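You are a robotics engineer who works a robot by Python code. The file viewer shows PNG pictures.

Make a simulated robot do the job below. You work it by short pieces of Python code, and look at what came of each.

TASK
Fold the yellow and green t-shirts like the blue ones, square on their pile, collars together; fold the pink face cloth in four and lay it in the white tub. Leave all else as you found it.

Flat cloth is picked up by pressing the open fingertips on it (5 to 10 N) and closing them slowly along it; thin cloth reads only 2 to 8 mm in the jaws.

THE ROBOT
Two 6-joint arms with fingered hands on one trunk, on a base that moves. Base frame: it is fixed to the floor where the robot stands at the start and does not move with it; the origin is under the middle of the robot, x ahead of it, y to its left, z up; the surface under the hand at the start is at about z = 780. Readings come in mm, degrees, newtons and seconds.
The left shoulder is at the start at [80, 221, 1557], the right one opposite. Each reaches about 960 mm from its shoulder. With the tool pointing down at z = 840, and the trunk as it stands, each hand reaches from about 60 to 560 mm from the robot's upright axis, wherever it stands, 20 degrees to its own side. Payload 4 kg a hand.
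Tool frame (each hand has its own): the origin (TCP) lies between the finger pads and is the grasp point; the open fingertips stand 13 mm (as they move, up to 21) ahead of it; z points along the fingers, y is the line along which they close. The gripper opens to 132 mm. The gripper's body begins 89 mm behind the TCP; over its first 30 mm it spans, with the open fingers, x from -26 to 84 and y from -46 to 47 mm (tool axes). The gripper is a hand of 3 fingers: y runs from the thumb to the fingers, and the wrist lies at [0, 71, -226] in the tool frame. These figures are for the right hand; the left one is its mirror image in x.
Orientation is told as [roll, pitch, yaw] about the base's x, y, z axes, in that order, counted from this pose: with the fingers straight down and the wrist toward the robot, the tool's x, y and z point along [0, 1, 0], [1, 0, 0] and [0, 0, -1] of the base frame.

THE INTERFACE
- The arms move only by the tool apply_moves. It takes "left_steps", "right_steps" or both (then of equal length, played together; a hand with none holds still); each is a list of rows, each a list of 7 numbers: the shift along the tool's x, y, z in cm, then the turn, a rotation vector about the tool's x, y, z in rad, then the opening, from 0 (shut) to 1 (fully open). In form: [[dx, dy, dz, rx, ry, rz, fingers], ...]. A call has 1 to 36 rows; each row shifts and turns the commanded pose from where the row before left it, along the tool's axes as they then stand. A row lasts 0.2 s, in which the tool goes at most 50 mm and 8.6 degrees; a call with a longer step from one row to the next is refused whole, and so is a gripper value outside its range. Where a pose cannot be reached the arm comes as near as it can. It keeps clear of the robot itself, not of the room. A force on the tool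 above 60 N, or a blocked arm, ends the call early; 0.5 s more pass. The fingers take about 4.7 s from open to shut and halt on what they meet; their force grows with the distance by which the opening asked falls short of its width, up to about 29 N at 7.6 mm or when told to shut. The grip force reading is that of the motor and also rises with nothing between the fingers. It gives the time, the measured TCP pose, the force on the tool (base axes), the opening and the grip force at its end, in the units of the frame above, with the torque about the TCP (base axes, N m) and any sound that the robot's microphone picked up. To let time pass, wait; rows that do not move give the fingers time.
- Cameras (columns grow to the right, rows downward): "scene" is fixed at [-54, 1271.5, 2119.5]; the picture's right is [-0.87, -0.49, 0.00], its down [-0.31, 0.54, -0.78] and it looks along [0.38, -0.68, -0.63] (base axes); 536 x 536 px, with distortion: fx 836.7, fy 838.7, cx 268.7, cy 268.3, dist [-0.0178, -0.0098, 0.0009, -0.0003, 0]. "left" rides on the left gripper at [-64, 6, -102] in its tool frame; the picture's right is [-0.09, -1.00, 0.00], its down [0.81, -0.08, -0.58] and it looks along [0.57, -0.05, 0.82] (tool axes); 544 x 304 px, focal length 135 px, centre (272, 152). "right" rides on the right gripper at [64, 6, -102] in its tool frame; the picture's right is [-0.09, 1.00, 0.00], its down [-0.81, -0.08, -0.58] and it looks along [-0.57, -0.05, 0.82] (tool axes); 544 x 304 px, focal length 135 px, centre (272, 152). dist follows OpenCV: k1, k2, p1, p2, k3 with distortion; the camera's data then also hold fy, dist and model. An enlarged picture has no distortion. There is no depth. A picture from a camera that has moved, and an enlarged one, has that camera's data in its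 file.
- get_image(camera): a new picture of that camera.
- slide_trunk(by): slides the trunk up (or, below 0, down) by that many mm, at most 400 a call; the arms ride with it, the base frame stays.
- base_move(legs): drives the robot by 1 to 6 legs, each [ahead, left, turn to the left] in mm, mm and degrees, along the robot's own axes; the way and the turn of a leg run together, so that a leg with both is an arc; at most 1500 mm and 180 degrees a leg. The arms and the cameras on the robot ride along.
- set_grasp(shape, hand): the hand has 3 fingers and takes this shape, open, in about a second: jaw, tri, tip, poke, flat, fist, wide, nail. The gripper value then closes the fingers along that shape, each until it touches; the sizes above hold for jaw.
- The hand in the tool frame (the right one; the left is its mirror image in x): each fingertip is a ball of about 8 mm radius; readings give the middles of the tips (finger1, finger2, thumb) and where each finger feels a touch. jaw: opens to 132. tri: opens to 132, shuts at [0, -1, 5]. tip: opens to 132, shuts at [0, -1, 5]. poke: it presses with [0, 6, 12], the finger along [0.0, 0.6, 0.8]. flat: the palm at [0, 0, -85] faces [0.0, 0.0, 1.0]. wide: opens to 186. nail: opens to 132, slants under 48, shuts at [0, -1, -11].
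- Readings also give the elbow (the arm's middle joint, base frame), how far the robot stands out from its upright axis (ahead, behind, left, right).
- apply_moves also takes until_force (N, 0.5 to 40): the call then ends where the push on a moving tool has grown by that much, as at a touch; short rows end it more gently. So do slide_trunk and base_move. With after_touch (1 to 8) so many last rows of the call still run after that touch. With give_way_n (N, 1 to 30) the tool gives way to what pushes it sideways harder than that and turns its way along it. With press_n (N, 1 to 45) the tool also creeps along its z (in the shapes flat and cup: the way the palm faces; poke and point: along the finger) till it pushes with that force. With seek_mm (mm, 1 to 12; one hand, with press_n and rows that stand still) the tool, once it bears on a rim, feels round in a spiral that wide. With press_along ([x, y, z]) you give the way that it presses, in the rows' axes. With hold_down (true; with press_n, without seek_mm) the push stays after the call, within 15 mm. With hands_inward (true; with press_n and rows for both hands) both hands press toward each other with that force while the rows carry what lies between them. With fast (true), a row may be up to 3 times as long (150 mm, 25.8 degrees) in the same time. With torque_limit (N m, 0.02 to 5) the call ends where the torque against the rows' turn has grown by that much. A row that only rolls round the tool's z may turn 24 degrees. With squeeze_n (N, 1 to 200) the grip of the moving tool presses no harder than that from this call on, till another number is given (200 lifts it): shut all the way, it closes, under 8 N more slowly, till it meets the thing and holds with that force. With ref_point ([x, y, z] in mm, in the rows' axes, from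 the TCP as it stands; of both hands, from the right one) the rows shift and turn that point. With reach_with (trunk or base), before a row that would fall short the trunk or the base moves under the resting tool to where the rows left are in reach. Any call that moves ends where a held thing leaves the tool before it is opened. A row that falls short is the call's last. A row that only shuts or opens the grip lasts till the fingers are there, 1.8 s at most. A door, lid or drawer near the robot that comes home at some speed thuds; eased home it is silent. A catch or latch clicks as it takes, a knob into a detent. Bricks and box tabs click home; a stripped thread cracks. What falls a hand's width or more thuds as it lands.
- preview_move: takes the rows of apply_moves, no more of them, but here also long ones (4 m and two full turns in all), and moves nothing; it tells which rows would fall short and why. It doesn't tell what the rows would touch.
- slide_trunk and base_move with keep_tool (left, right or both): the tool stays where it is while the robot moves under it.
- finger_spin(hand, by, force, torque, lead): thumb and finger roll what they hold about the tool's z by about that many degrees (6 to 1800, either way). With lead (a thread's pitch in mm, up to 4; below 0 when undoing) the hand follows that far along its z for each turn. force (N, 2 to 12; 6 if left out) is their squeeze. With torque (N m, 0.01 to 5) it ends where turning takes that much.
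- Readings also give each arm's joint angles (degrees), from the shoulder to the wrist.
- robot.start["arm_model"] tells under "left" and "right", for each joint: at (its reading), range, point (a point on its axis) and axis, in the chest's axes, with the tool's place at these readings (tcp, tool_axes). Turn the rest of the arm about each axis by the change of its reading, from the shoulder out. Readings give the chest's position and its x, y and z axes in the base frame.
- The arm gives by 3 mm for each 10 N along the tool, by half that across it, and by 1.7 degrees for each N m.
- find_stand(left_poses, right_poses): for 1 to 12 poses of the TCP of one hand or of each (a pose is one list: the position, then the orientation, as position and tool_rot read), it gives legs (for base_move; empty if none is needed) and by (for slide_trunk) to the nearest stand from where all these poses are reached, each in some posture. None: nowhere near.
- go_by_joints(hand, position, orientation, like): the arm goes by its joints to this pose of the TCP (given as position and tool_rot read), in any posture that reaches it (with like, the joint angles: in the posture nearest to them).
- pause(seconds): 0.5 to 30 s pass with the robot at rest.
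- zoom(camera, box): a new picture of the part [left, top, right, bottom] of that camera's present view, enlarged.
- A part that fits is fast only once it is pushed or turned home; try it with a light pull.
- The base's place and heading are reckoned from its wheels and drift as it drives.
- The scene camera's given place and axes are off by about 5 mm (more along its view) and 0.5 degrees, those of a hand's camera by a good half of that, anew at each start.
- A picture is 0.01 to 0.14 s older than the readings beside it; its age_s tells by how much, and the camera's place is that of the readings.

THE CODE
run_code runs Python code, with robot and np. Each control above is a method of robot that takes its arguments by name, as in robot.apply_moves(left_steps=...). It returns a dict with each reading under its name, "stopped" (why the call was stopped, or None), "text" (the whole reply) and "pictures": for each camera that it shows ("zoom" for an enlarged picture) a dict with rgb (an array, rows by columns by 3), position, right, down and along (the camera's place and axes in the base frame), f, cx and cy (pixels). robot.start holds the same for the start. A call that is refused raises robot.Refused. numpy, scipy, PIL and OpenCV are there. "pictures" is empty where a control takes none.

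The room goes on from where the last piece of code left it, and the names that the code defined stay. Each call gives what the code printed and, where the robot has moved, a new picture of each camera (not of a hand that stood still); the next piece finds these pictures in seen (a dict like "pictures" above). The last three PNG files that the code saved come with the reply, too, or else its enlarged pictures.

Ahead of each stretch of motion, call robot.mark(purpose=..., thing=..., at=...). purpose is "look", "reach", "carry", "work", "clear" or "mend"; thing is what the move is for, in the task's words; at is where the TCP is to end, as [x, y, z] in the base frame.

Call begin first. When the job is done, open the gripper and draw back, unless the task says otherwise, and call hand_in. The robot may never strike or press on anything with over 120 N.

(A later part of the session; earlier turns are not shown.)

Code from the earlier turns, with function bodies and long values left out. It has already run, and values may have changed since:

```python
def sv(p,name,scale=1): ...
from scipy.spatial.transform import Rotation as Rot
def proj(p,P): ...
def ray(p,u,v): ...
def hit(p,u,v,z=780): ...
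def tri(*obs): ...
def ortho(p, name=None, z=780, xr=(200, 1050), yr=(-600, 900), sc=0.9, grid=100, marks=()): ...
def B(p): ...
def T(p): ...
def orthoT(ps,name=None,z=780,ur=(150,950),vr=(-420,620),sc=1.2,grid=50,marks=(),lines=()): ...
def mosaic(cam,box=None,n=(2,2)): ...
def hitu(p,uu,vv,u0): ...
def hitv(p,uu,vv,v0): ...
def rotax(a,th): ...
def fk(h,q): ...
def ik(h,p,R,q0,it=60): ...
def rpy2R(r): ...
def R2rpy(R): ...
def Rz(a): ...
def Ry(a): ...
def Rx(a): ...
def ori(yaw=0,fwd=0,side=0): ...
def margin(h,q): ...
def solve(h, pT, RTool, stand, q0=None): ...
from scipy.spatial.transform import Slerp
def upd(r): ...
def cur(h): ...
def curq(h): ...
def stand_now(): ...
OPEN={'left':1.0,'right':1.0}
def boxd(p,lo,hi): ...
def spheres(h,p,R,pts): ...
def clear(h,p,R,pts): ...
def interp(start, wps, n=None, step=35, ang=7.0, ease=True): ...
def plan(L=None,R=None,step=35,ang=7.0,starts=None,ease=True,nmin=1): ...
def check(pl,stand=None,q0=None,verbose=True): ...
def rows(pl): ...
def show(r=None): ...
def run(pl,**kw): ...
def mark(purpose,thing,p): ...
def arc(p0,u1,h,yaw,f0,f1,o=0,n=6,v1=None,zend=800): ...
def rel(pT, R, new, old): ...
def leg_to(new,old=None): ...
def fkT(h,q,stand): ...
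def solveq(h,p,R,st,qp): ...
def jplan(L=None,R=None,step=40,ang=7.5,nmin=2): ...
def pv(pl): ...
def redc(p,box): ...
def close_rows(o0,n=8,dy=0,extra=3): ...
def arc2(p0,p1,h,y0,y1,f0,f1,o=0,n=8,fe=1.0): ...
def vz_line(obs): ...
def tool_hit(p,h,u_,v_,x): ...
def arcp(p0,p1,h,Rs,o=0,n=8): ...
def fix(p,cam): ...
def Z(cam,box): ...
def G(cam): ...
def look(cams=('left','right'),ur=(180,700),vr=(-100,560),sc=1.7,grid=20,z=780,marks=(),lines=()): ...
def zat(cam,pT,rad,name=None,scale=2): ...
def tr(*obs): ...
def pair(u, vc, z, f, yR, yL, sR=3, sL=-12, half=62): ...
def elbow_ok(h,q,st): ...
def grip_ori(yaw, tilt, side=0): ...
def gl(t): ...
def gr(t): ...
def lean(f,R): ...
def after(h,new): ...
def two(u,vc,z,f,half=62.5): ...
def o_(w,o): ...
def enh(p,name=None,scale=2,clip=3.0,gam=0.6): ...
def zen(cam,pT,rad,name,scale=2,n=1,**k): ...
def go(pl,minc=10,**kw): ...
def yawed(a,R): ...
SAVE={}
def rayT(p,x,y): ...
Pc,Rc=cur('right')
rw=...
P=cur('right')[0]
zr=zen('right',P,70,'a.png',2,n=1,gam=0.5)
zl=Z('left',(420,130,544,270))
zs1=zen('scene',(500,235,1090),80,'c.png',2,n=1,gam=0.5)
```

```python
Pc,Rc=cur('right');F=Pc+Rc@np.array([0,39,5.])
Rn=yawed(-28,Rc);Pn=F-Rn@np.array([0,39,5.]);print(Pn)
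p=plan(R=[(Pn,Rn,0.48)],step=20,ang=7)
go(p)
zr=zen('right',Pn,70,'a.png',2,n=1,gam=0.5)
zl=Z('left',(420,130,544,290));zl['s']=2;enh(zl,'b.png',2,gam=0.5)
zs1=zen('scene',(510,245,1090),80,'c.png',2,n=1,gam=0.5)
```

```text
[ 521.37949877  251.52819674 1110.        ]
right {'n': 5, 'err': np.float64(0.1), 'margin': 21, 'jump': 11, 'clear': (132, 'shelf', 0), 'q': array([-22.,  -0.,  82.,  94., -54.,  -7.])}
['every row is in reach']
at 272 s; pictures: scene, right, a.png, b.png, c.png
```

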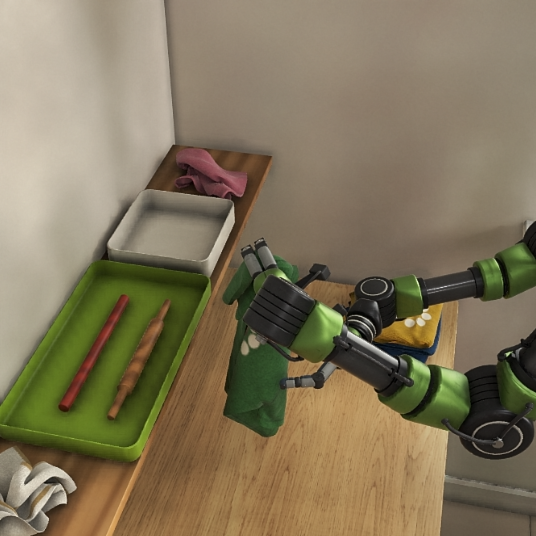

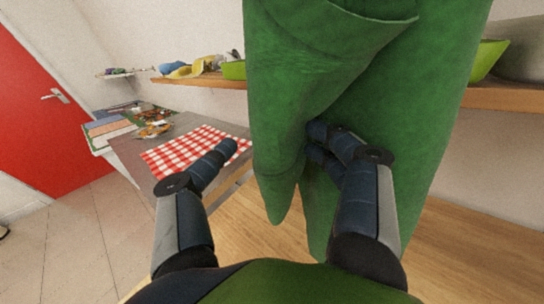

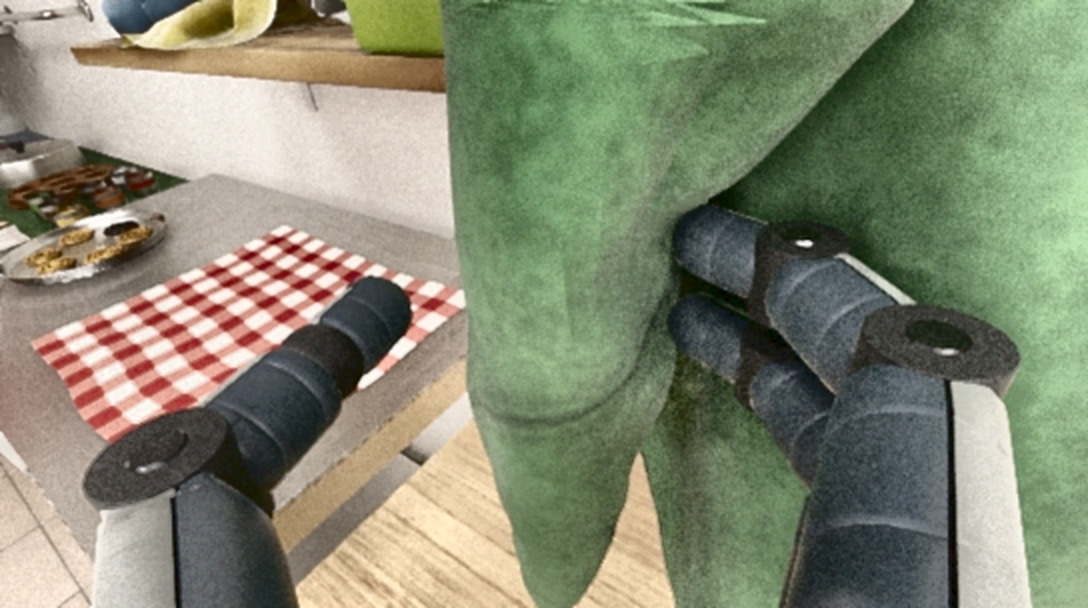

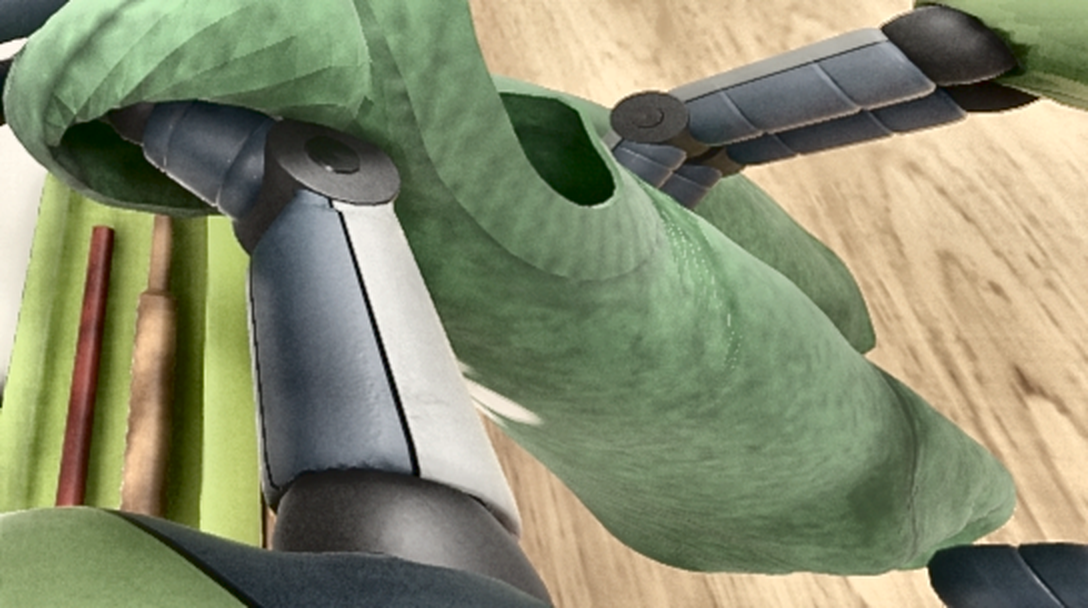

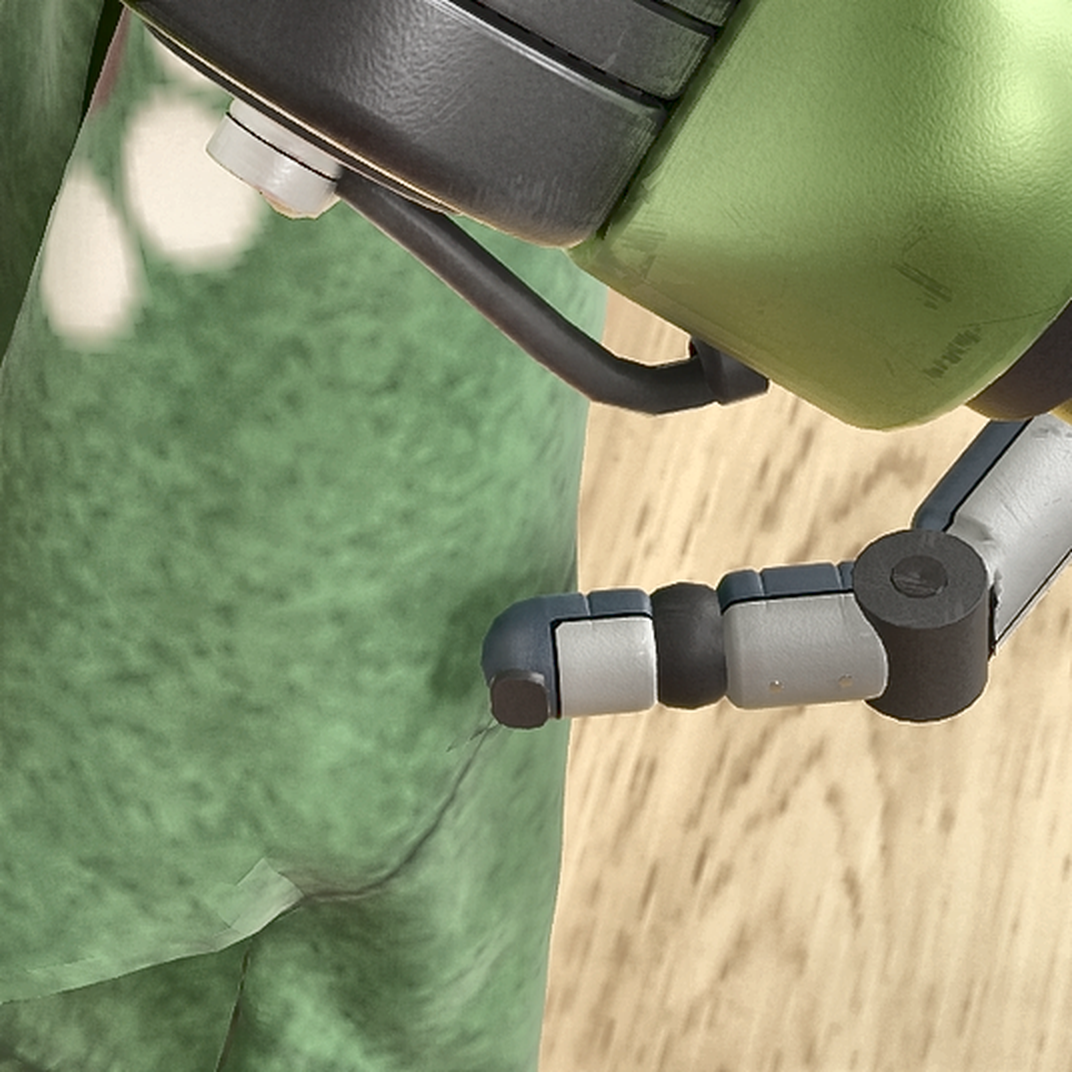

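```python
rw=[[0,0.11,0.03,0,0,0,float(0.48*(1-(i+1)/10))] for i in range(10)]+[[0,0,0,0,0,0,0]]*2
r=upd(robot.apply_moves(right_steps=rw));OPEN['right']=0;show();print(r['right_fingertips'])
zr=zen('right',cur('right')[0],70,'a.png',2,n=1,gam=0.5)
zs1=zen('scene',(520,245,1090),80,'c.png',2,n=1,gam=0.5)
```

```text
left [ 559.8  215.7 1312.3] z [ 0.46 -0.89 -0.06] y [0.38 0.13 0.92] F [0.8, 0.3, 0.5] gap 9.0 gf 29.2 q [   7.   16.  108.   55. -110.  -31.]
right [ 530.7  244.3 1109.5] z [ 0.81  0.59 -0.04] y [ 0.59 -0.81 -0.  ] F [0.4, -0.4, -1.5] gap 0.0 gf 29.4 q [-20.   0.  82.  94. -56.  -7.]
stand [ -42.5  148.4    0.  1579.8] t 275.2 stopped None
[[11.7, 5.4, 6.5], [-12.4, 5.8, 6.0], [-1.1, -8.4, 5.3]]
at 276 s; pictures: scene, right, a.png, c.png
```

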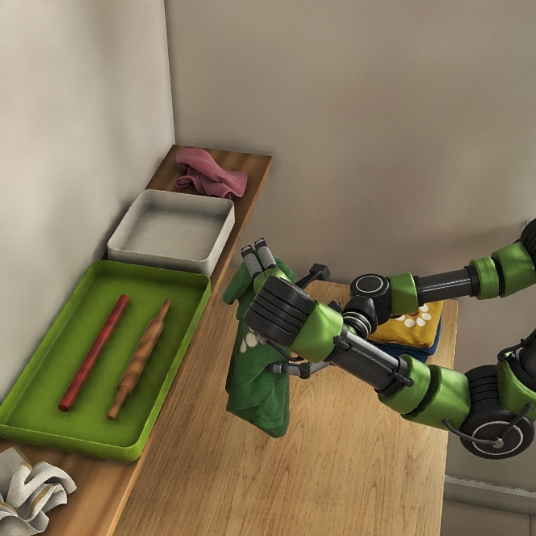

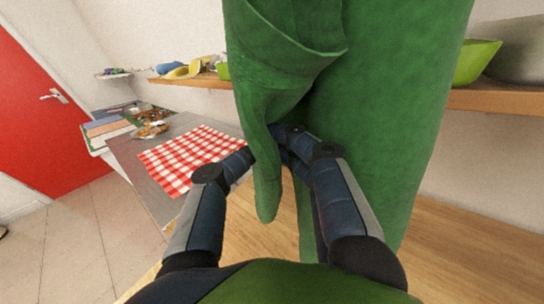

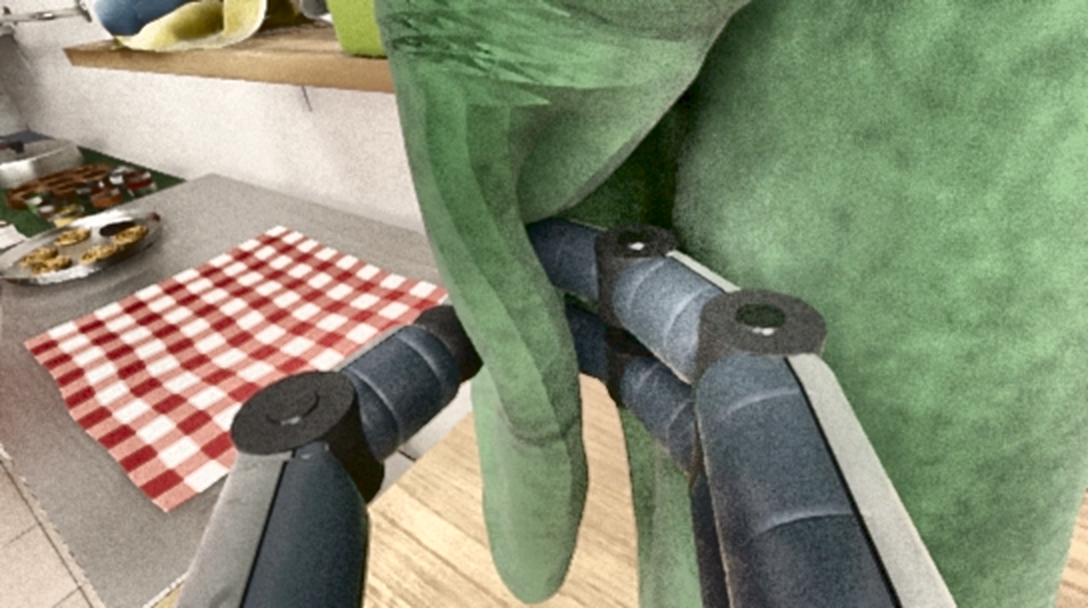

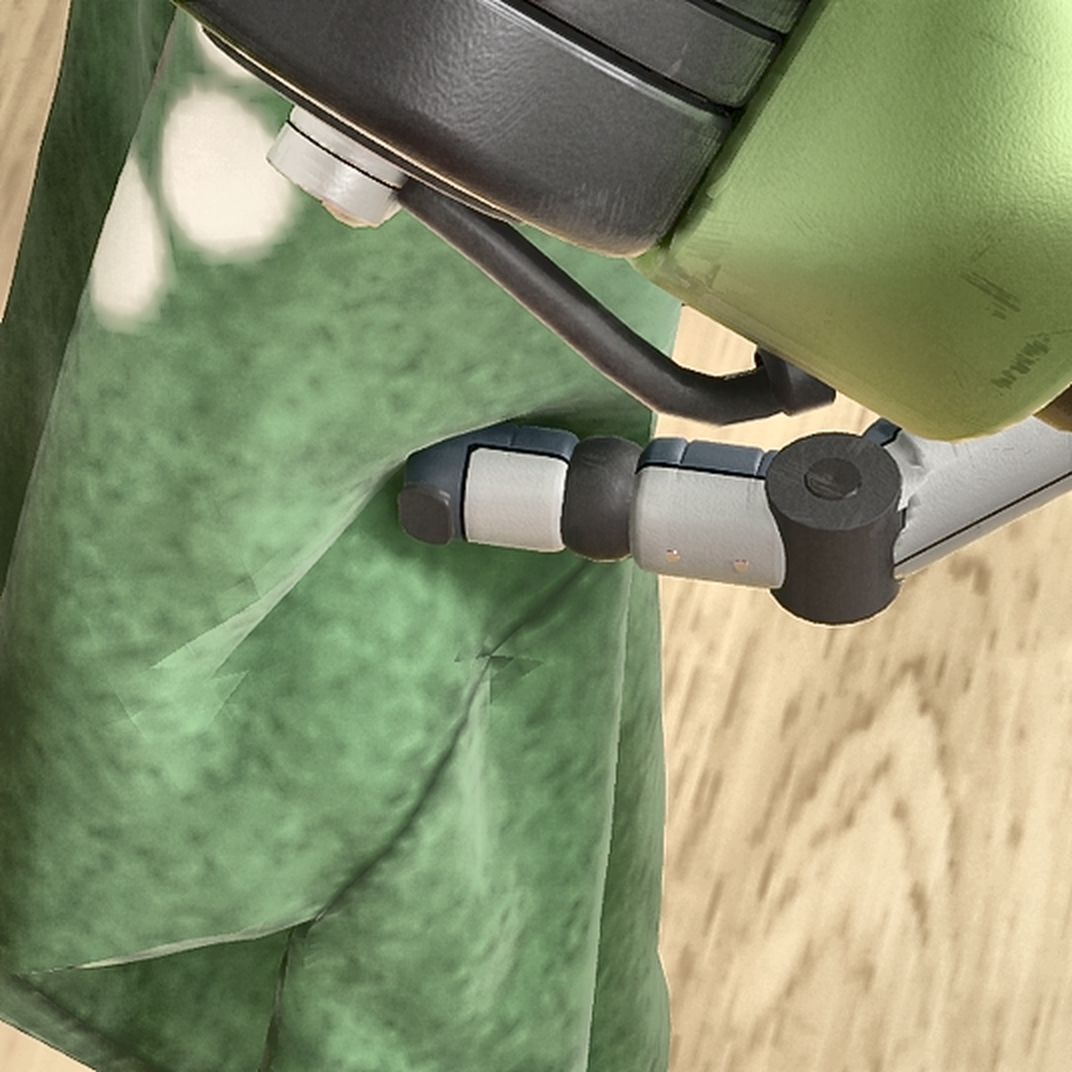

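```python
L0,RL0=cur('left');R0_,RR0=cur('right')
RLe=ori(5,76,5);RRe=ori(-5,76,3)
sL=Slerp([0,1],Rot.from_matrix([RL0,RLe]));sR=Slerp([0,1],Rot.from_matrix([RR0,RRe]))
Lw=[((560,238,1303),sL(0.45).as_matrix(),0),((562,257,1290),sL(0.8).as_matrix(),0),((565,268,1280),RLe,0)]
Rw=[((545,135,1140),sR(0.3).as_matrix(),0),((557,58,1210),sR(0.7).as_matrix(),0),((565,33,1280),RRe,0)]
p=plan(L=Lw,R=Rw,step=22,ang=6)
print(np.round(np.linalg.norm(p['left'][0]-p['right'][0],axis=1)))
mark('work','green t-shirt',(565,33,1280))
go(p);show()
zs1=zen('scene',(565,150,1080),300,'a.png',2,n=1,gam=0.5)
enh(G('right'),'b.png',2,gam=0.5);enh(G('left'),'c.png',2,gam=0.5)
```

```text
[207. 203. 197. 193. 192. 192. 193. 196. 198. 202. 206. 210. 214. 219.
 223. 228. 233. 235.]
left {'n': 17, 'err': np.float64(0.2), 'margin': 5, 'jump': 5, 'clear': (171, 'tray', 0), 'q': array([-18.,   3., 128., -11., -96.,  14.])}
right {'n': 17, 'err': np.float64(0.0), 'margin': 19, 'jump': 7, 'clear': (145, 'shelf', 6), 'q': array([-16.,   3., 128.,  -4., -94.,  18.])}
arm-arm 60
['every row is in reach']
left [ 564.8  267.5 1279.8] z [ 0.97  0.02 -0.24] y [0.24 0.   0.97] F [-1.4, -0.9, 1.2] gap 7.8 gf 28.9 q [-18.   3. 128. -12. -96.  14.]
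right [ 563.4   31.7 1279.8] z [ 0.97  0.01 -0.24] y [ 0.24 -0.14  0.96] F [0.9, -1.3, -2.2] gap 0.0 gf 29.0 q [-16.   2. 129.  -4. -94.  18.]
stand [ -42.5  148.4    0.  1579.8] t 279.9 stopped None
at 281 s; pictures: scene, right, left, a.png, b.png, c.png
```

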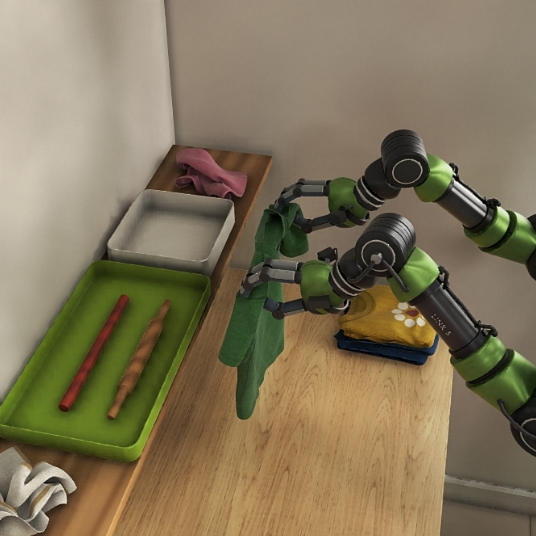

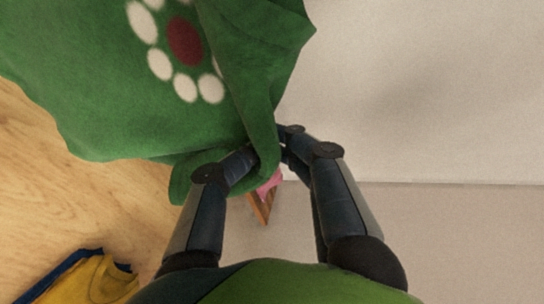

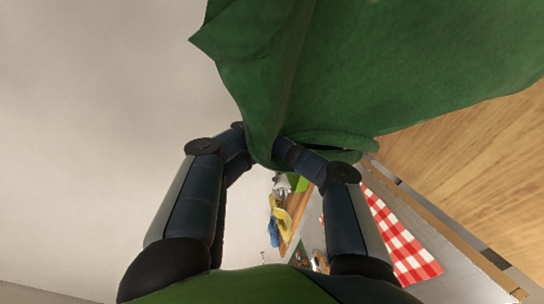

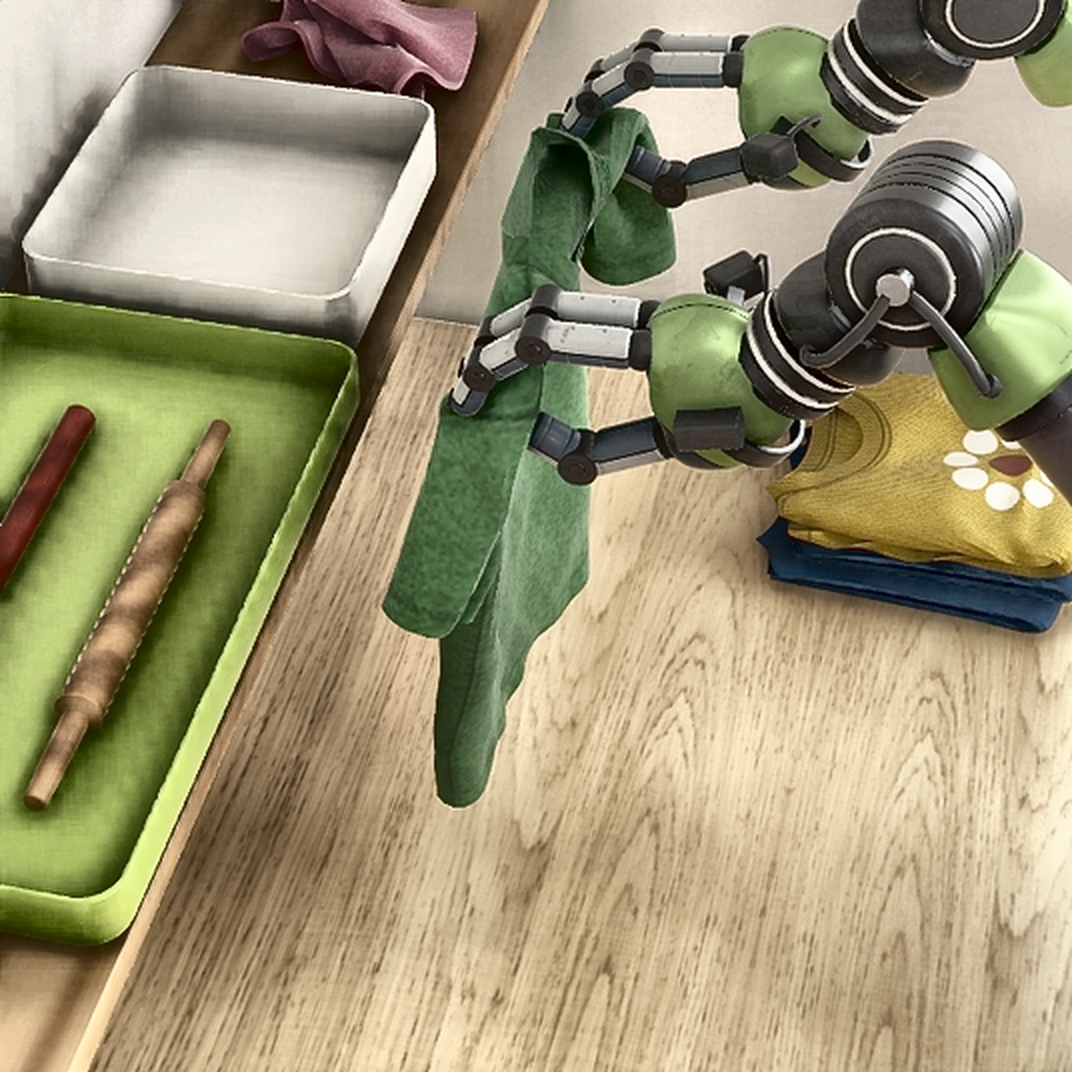

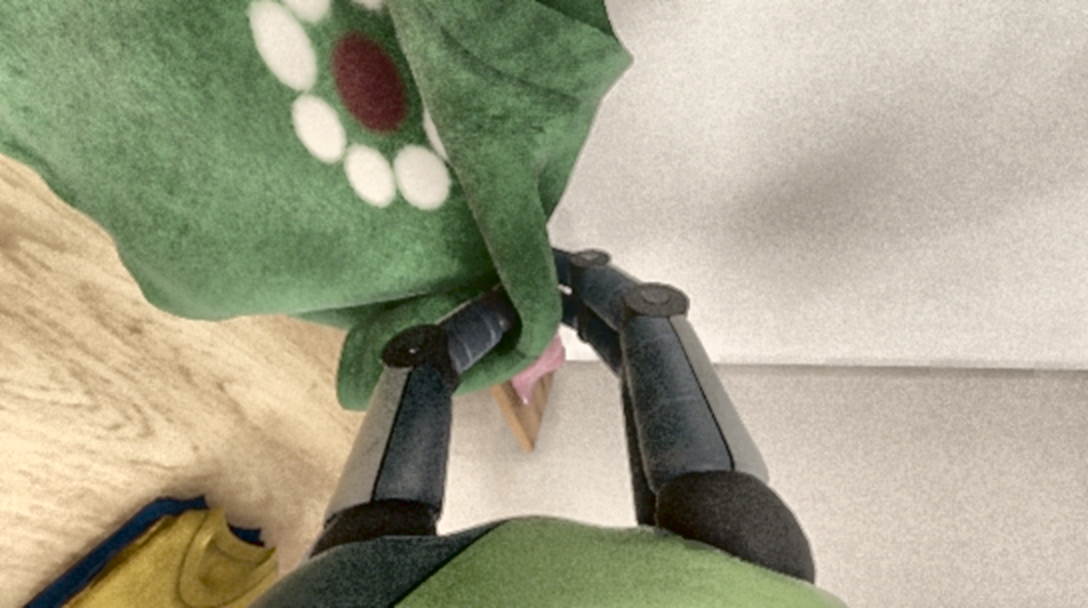

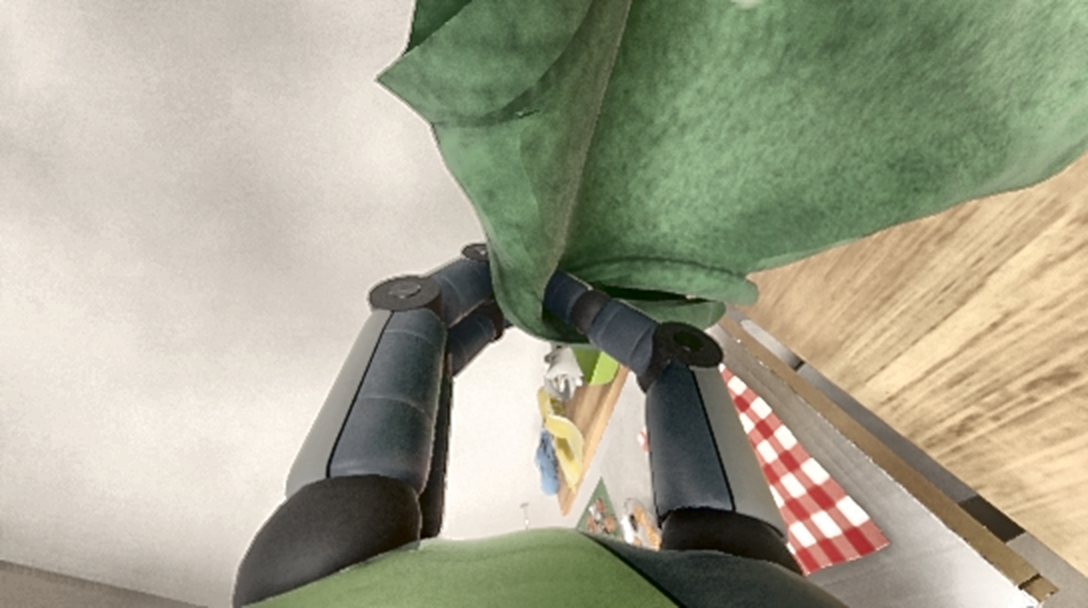

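```python
gr_=G('right');gl_=G('left');gs=G('scene');gr_['s']=2;gl_['s']=2
zs1=zen('scene',(565,150,1080),300,'a.png',2,n=1,gam=0.5)
zr=Z('right',(0,60,300,228));zr['s']=2;enh(zr,'b.png',2,gam=0.5)
zl=Z('left',(280,40,544,190));zl['s']=2;enh(zl,'c.png',2,gam=0.5)
```

```text
at 282 s; pictures: a.png, b.png, c.png
```

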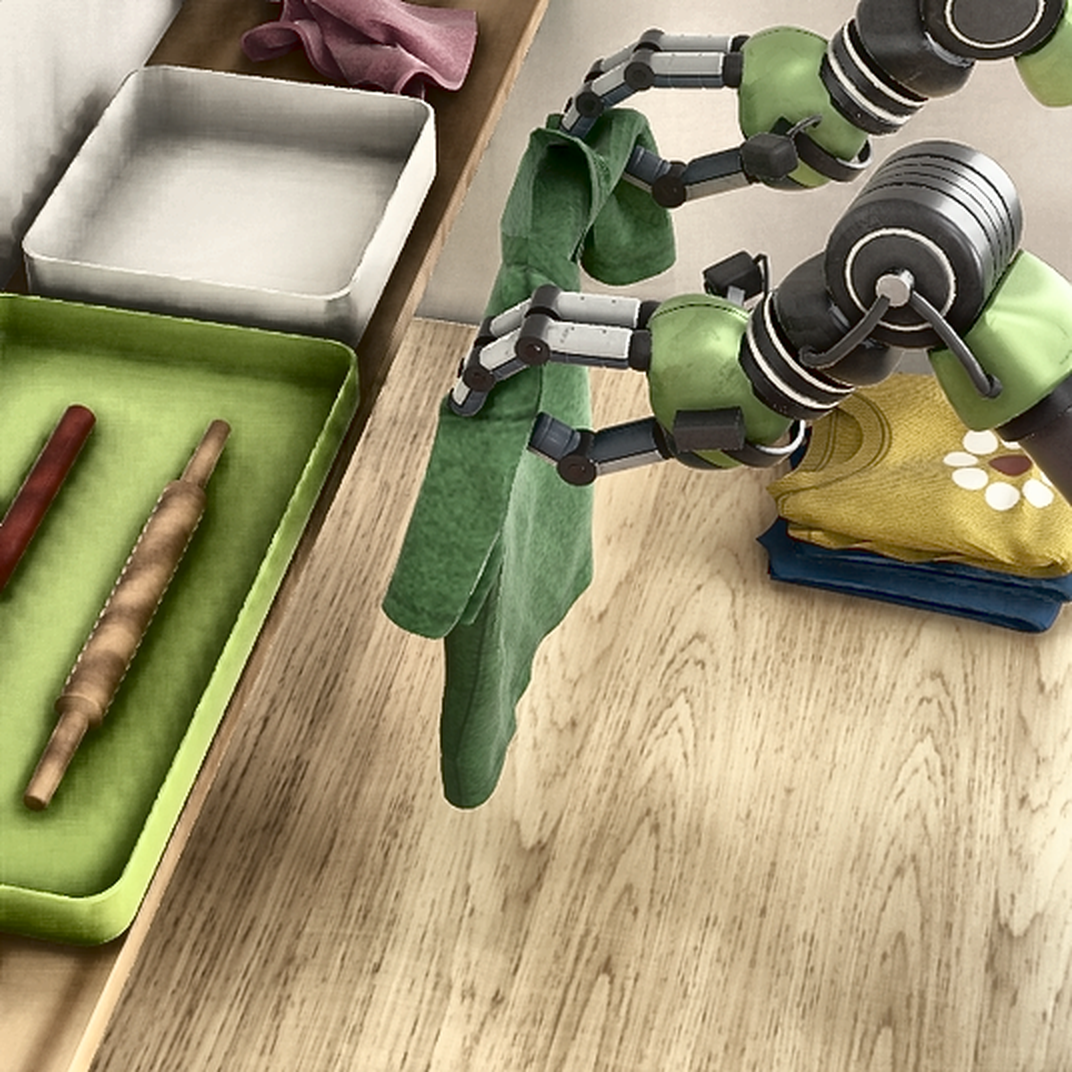

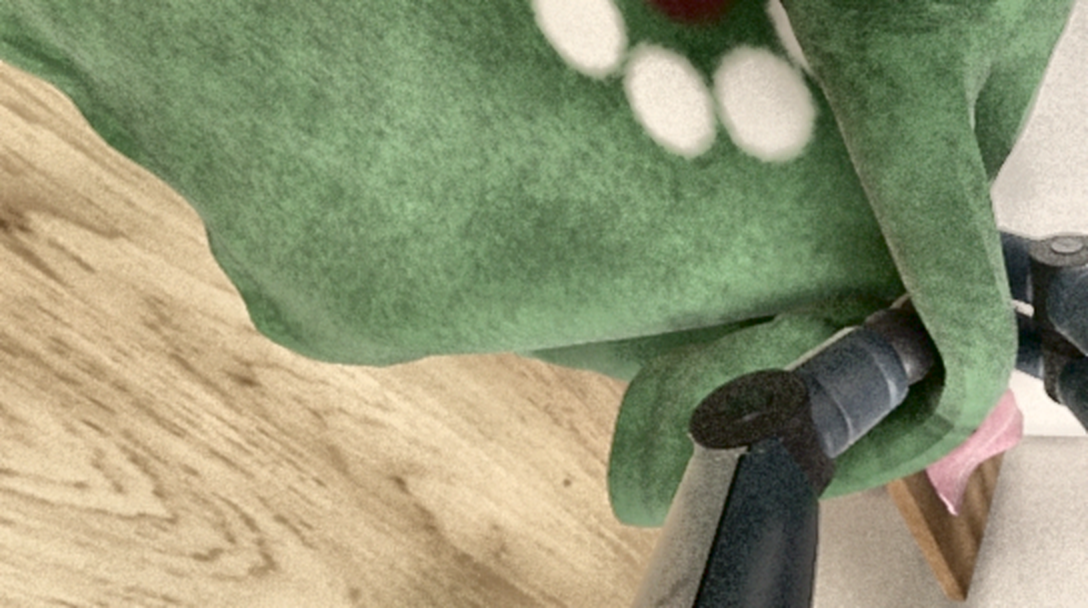

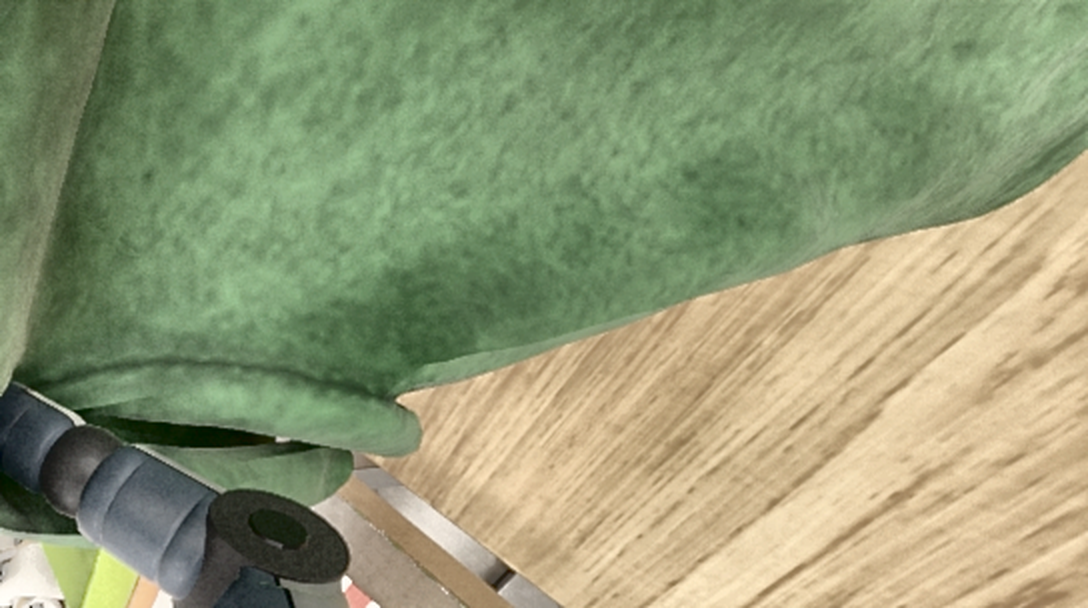

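```python
print([np.round(hitu(zs1,468/2,807/2,u)) for u in (555,565,575)])
tr((zs1,592,583),(zr,300,352));tr((zs1,468,807),(zl,990,210));tr((zs1,640,282),(zr,612,490));tr((zs1,430,637),(zl,352,470))
def lay2(u,z,f,vl=268,vr=33): return ((u,vl,z),ori(5,f,3),0),((u,vr,z),ori(-5,f,0),0)
W=[lay2(640,1255,76),lay2(630,1200,74),lay2(560,1115,70),lay2(450,1000,64),lay2(340,890,58),lay2(270,822,52)]
p=plan(L=[w[0] for w in W],R=[w[1] for w in W],step=30)
rs=check(p);pv(p)
```

```text
[array([ 555.,  347., 1074.]), array([ 565.,  311., 1032.]), array([575., 275., 989.])]
[560.  35. 939.] [3.8 3.8]
[589. 213. 915.] [3.6 3.6]
[ 538.  -14. 1140.] [2.8 2.8]
[ 582.  303. 1144.] [2.8 2.8]
left {'n': 23, 'err': np.float64(0.0), 'margin': 19, 'jump': 7, 'clear': (51, 'table', 23), 'q': array([-47., -26.,  85., -11., -51.,  57.])}
right {'n': 23, 'err': np.float64(0.0), 'margin': 19, 'jump': 7, 'clear': (51, 'table', 23), 'q': array([-46., -26.,  85.,  -8., -48.,  54.])}
arm-arm 57
['every row is in reach']
at 282 s; pictures: scene
```

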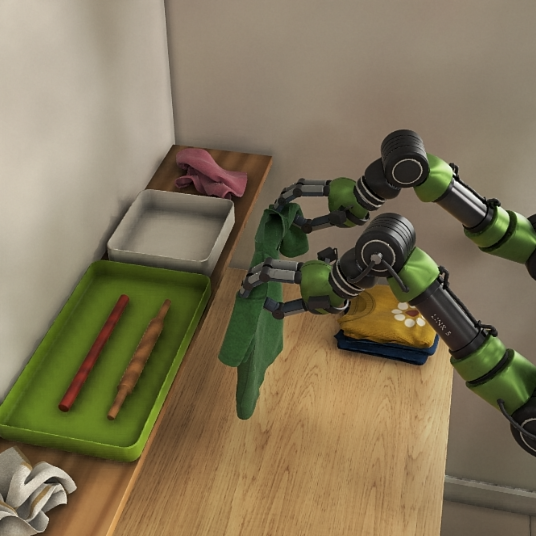

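```python
from PIL import Image,ImageDraw
def overlay(p,name,segs,scale=2,gam=0.5):
    enh(p,name,scale,gam=gam);im=Image.open(name).convert('RGB');d=ImageDraw.Draw(im)
    for a,b,c in segs:
        pts=proj(p,B(np.linspace(a,b,20)));pts=[tuple(x*scale) for x in pts if x[0]>-9000]
        if len(pts)>1:d.line(pts,fill=c,width=1)
    im.save(name)
segs=[((570,v,1280),(570,v,870),c) for v,c in ((0,'red'),(150,'yellow'),(300,'cyan'))]+[((570,0,z),(570,300,z),'white') for z in (1170,1070,970,870)]
overlay(zen('scene',(565,150,1000),200,'a.png'),'a.png',segs)
overlay(G('right'),'b.png',segs);overlay(G('left'),'c.png',segs)
```

```text
at 282 s; pictures: a.png, b.png, c.png
```

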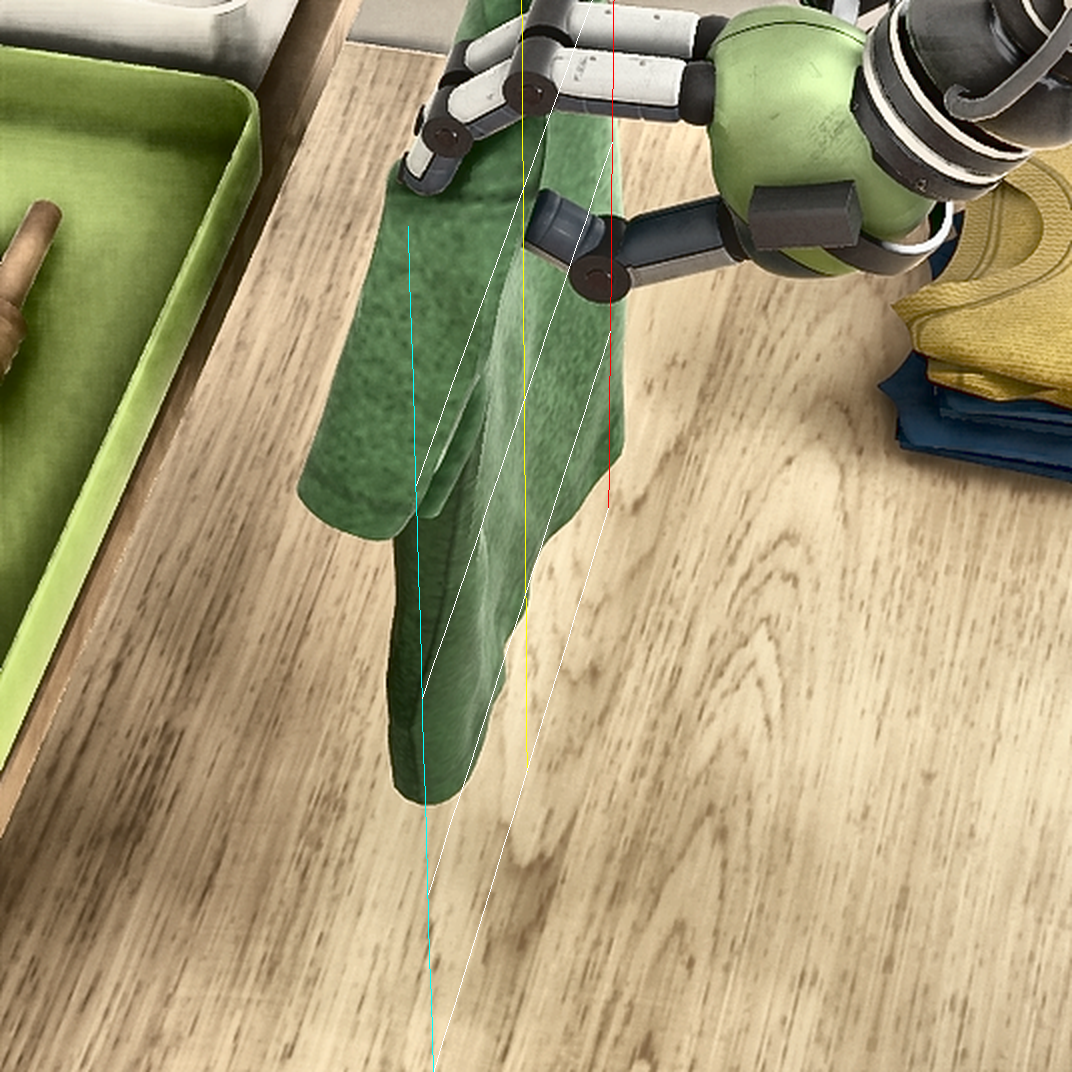

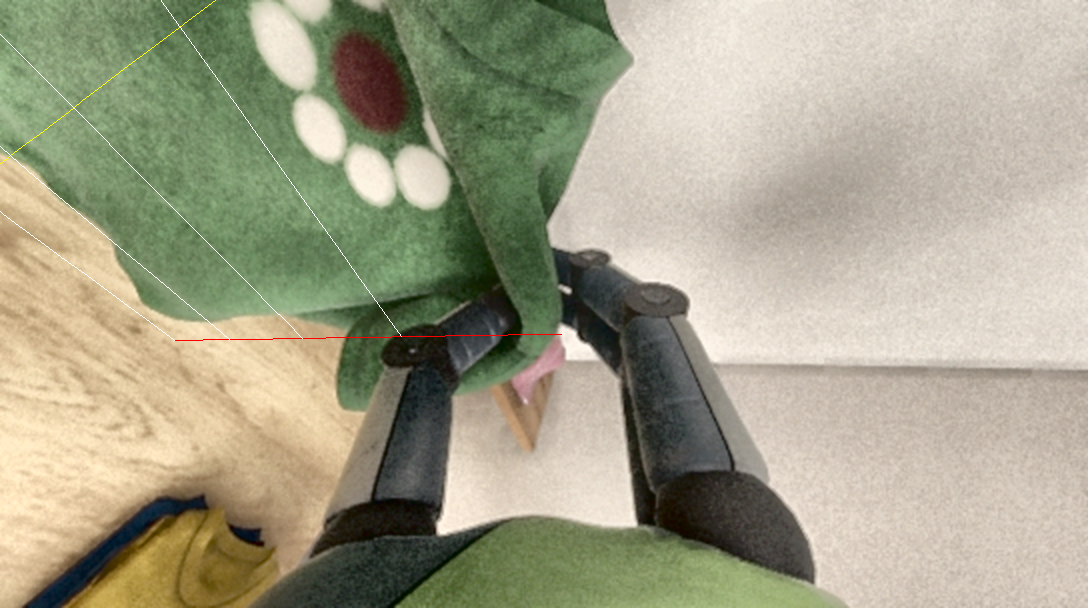

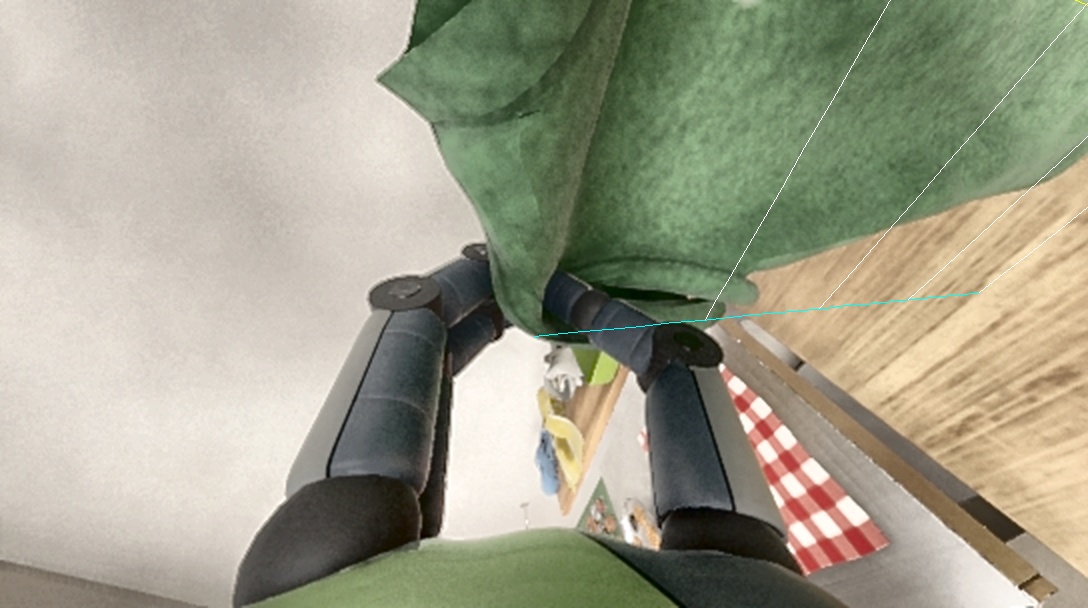

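```python
g=G('right');gl_=G('left')
for nm,(x,y) in dict(centre=(369,82),petal_bot=(283,45),petal2=(319,128),petal3=(370,175),petal4=(422,177),neckR=(632,62),hemR=(150,303),hem_mid=(0,155),sideR=(345,328)).items():
    print(nm,[np.round(hitu(g,x/2,y/2,u)) for u in (565,580)])
for nm,(x,y) in dict(neckL=(378,78),armpitL=(745,272),side=(960,205),hemL=(1045,182),hem2=(1087,150)).items():
    print(nm,[np.round(hitu(gl_,x/2,y/2,u)) for u in (565,580,595)])
sp=SAVE['s_pile'];sp['s']=2;enh(sp,'a.png',2)
zs1=zen('scene',(580,220,1020),110,'b.png',2,n=3,gam=0.5)
```

```text
centre [array([ 565.,  117., 1240.]), array([ 580.,  120., 1227.])]
petal_bot [array([ 565.,  132., 1214.]), array([ 580.,  138., 1198.])]
petal2 [array([ 565.,  110., 1209.]), array([ 580.,  113., 1192.])]
petal3 [array([ 565.,   92., 1220.]), array([ 580.,   92., 1205.])]
petal4 [array([ 565.,   87., 1243.]), array([ 580.,   86., 1232.])]
neckR [array([ 565.,  100., 1320.]), array([ 580.,  101., 1321.])]
hemR [array([565.,  47., 934.]), array([580.,  40., 875.])]
hem_mid [array([565., 150., 978.]), array([580., 158., 925.])]
sideR [array([ 565.,   13., 1135.]), array([5.800e+02, 1.000e+00, 1.107e+03])]
neckL [array([ 565.,  200., 1329.]), array([ 580.,  199., 1332.]), array([ 595.,  199., 1335.])]
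armpitL [array([ 565.,  263., 1168.]), array([ 580.,  272., 1147.]), array([ 595.,  282., 1125.])]
side [array([ 565.,  225., 1039.]), array([580., 228., 997.]), array([595., 232., 955.])]
hemL [array([565., 210., 979.]), array([580., 211., 928.]), array([595., 213., 876.])]
hem2 [array([565., 193., 973.]), array([580., 192., 921.]), array([595., 191., 868.])]
at 282 s; pictures: a.png, b.png
```

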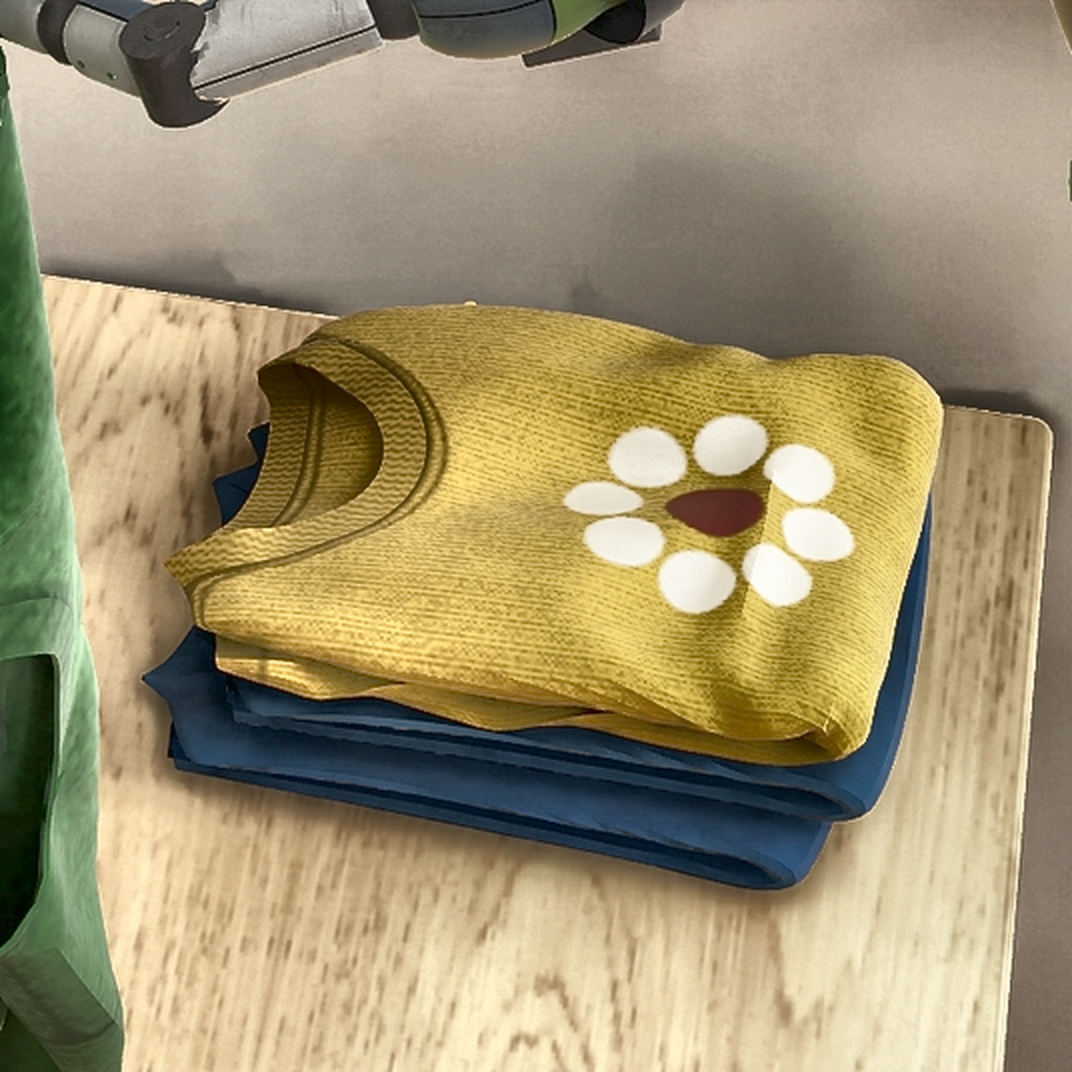

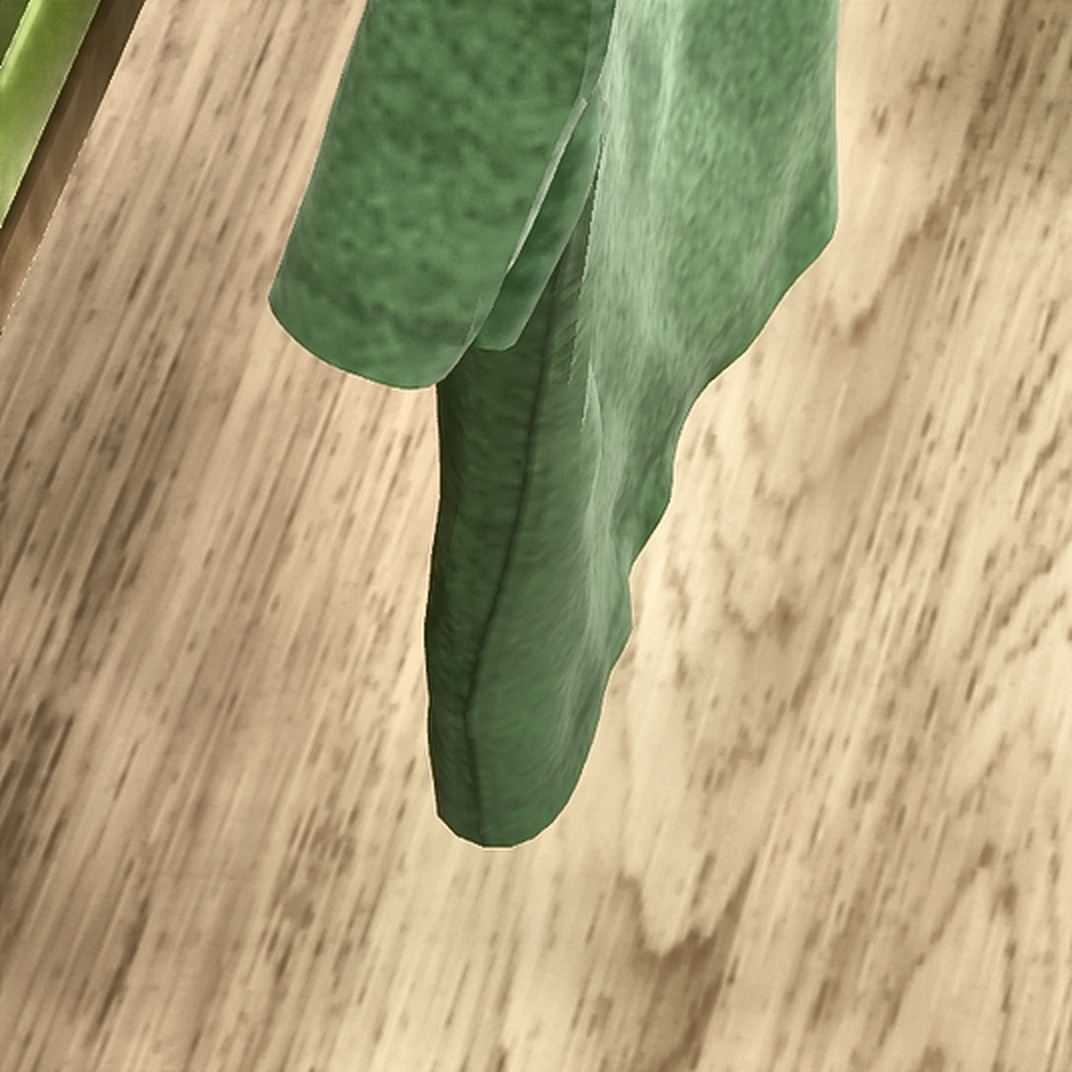

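```python
segs=[]
for (x,y),c in zip([(558,230),(530,470),(500,600),(468,715),(485,845)],('red','yellow','cyan','magenta','white')):
    a=hitv(zs1,x/2,y/2,300);b=hitv(zs1,x/2,y/2,150);segs.append((a,b,c));print(c,np.round(a),np.round(b))
    for v in (280,260,240,220,200,180):
        X=hitv(zs1,x/2,y/2,v);segs.append((X,X+np.array([0,0,4.]),'black'))
zl=Z('left',(350,30,544,170));zl['s']=2
overlay(zl,'a.png',segs)
zr=Z('right',(0,40,200,190));zr['s']=2;enh(zr,'b.png',2,gam=0.5,clip=5)
```

```text
red [ 554.  300. 1189.] [ 593.  150. 1040.]
yellow [ 560.  300. 1125.] [601. 150. 966.]
cyan [ 567.  300. 1088.] [608. 150. 923.]
magenta [ 574.  300. 1054.] [617. 150. 883.]
white [ 571.  300. 1017.] [614. 150. 840.]
at 282 s; pictures: a.png, b.png
```

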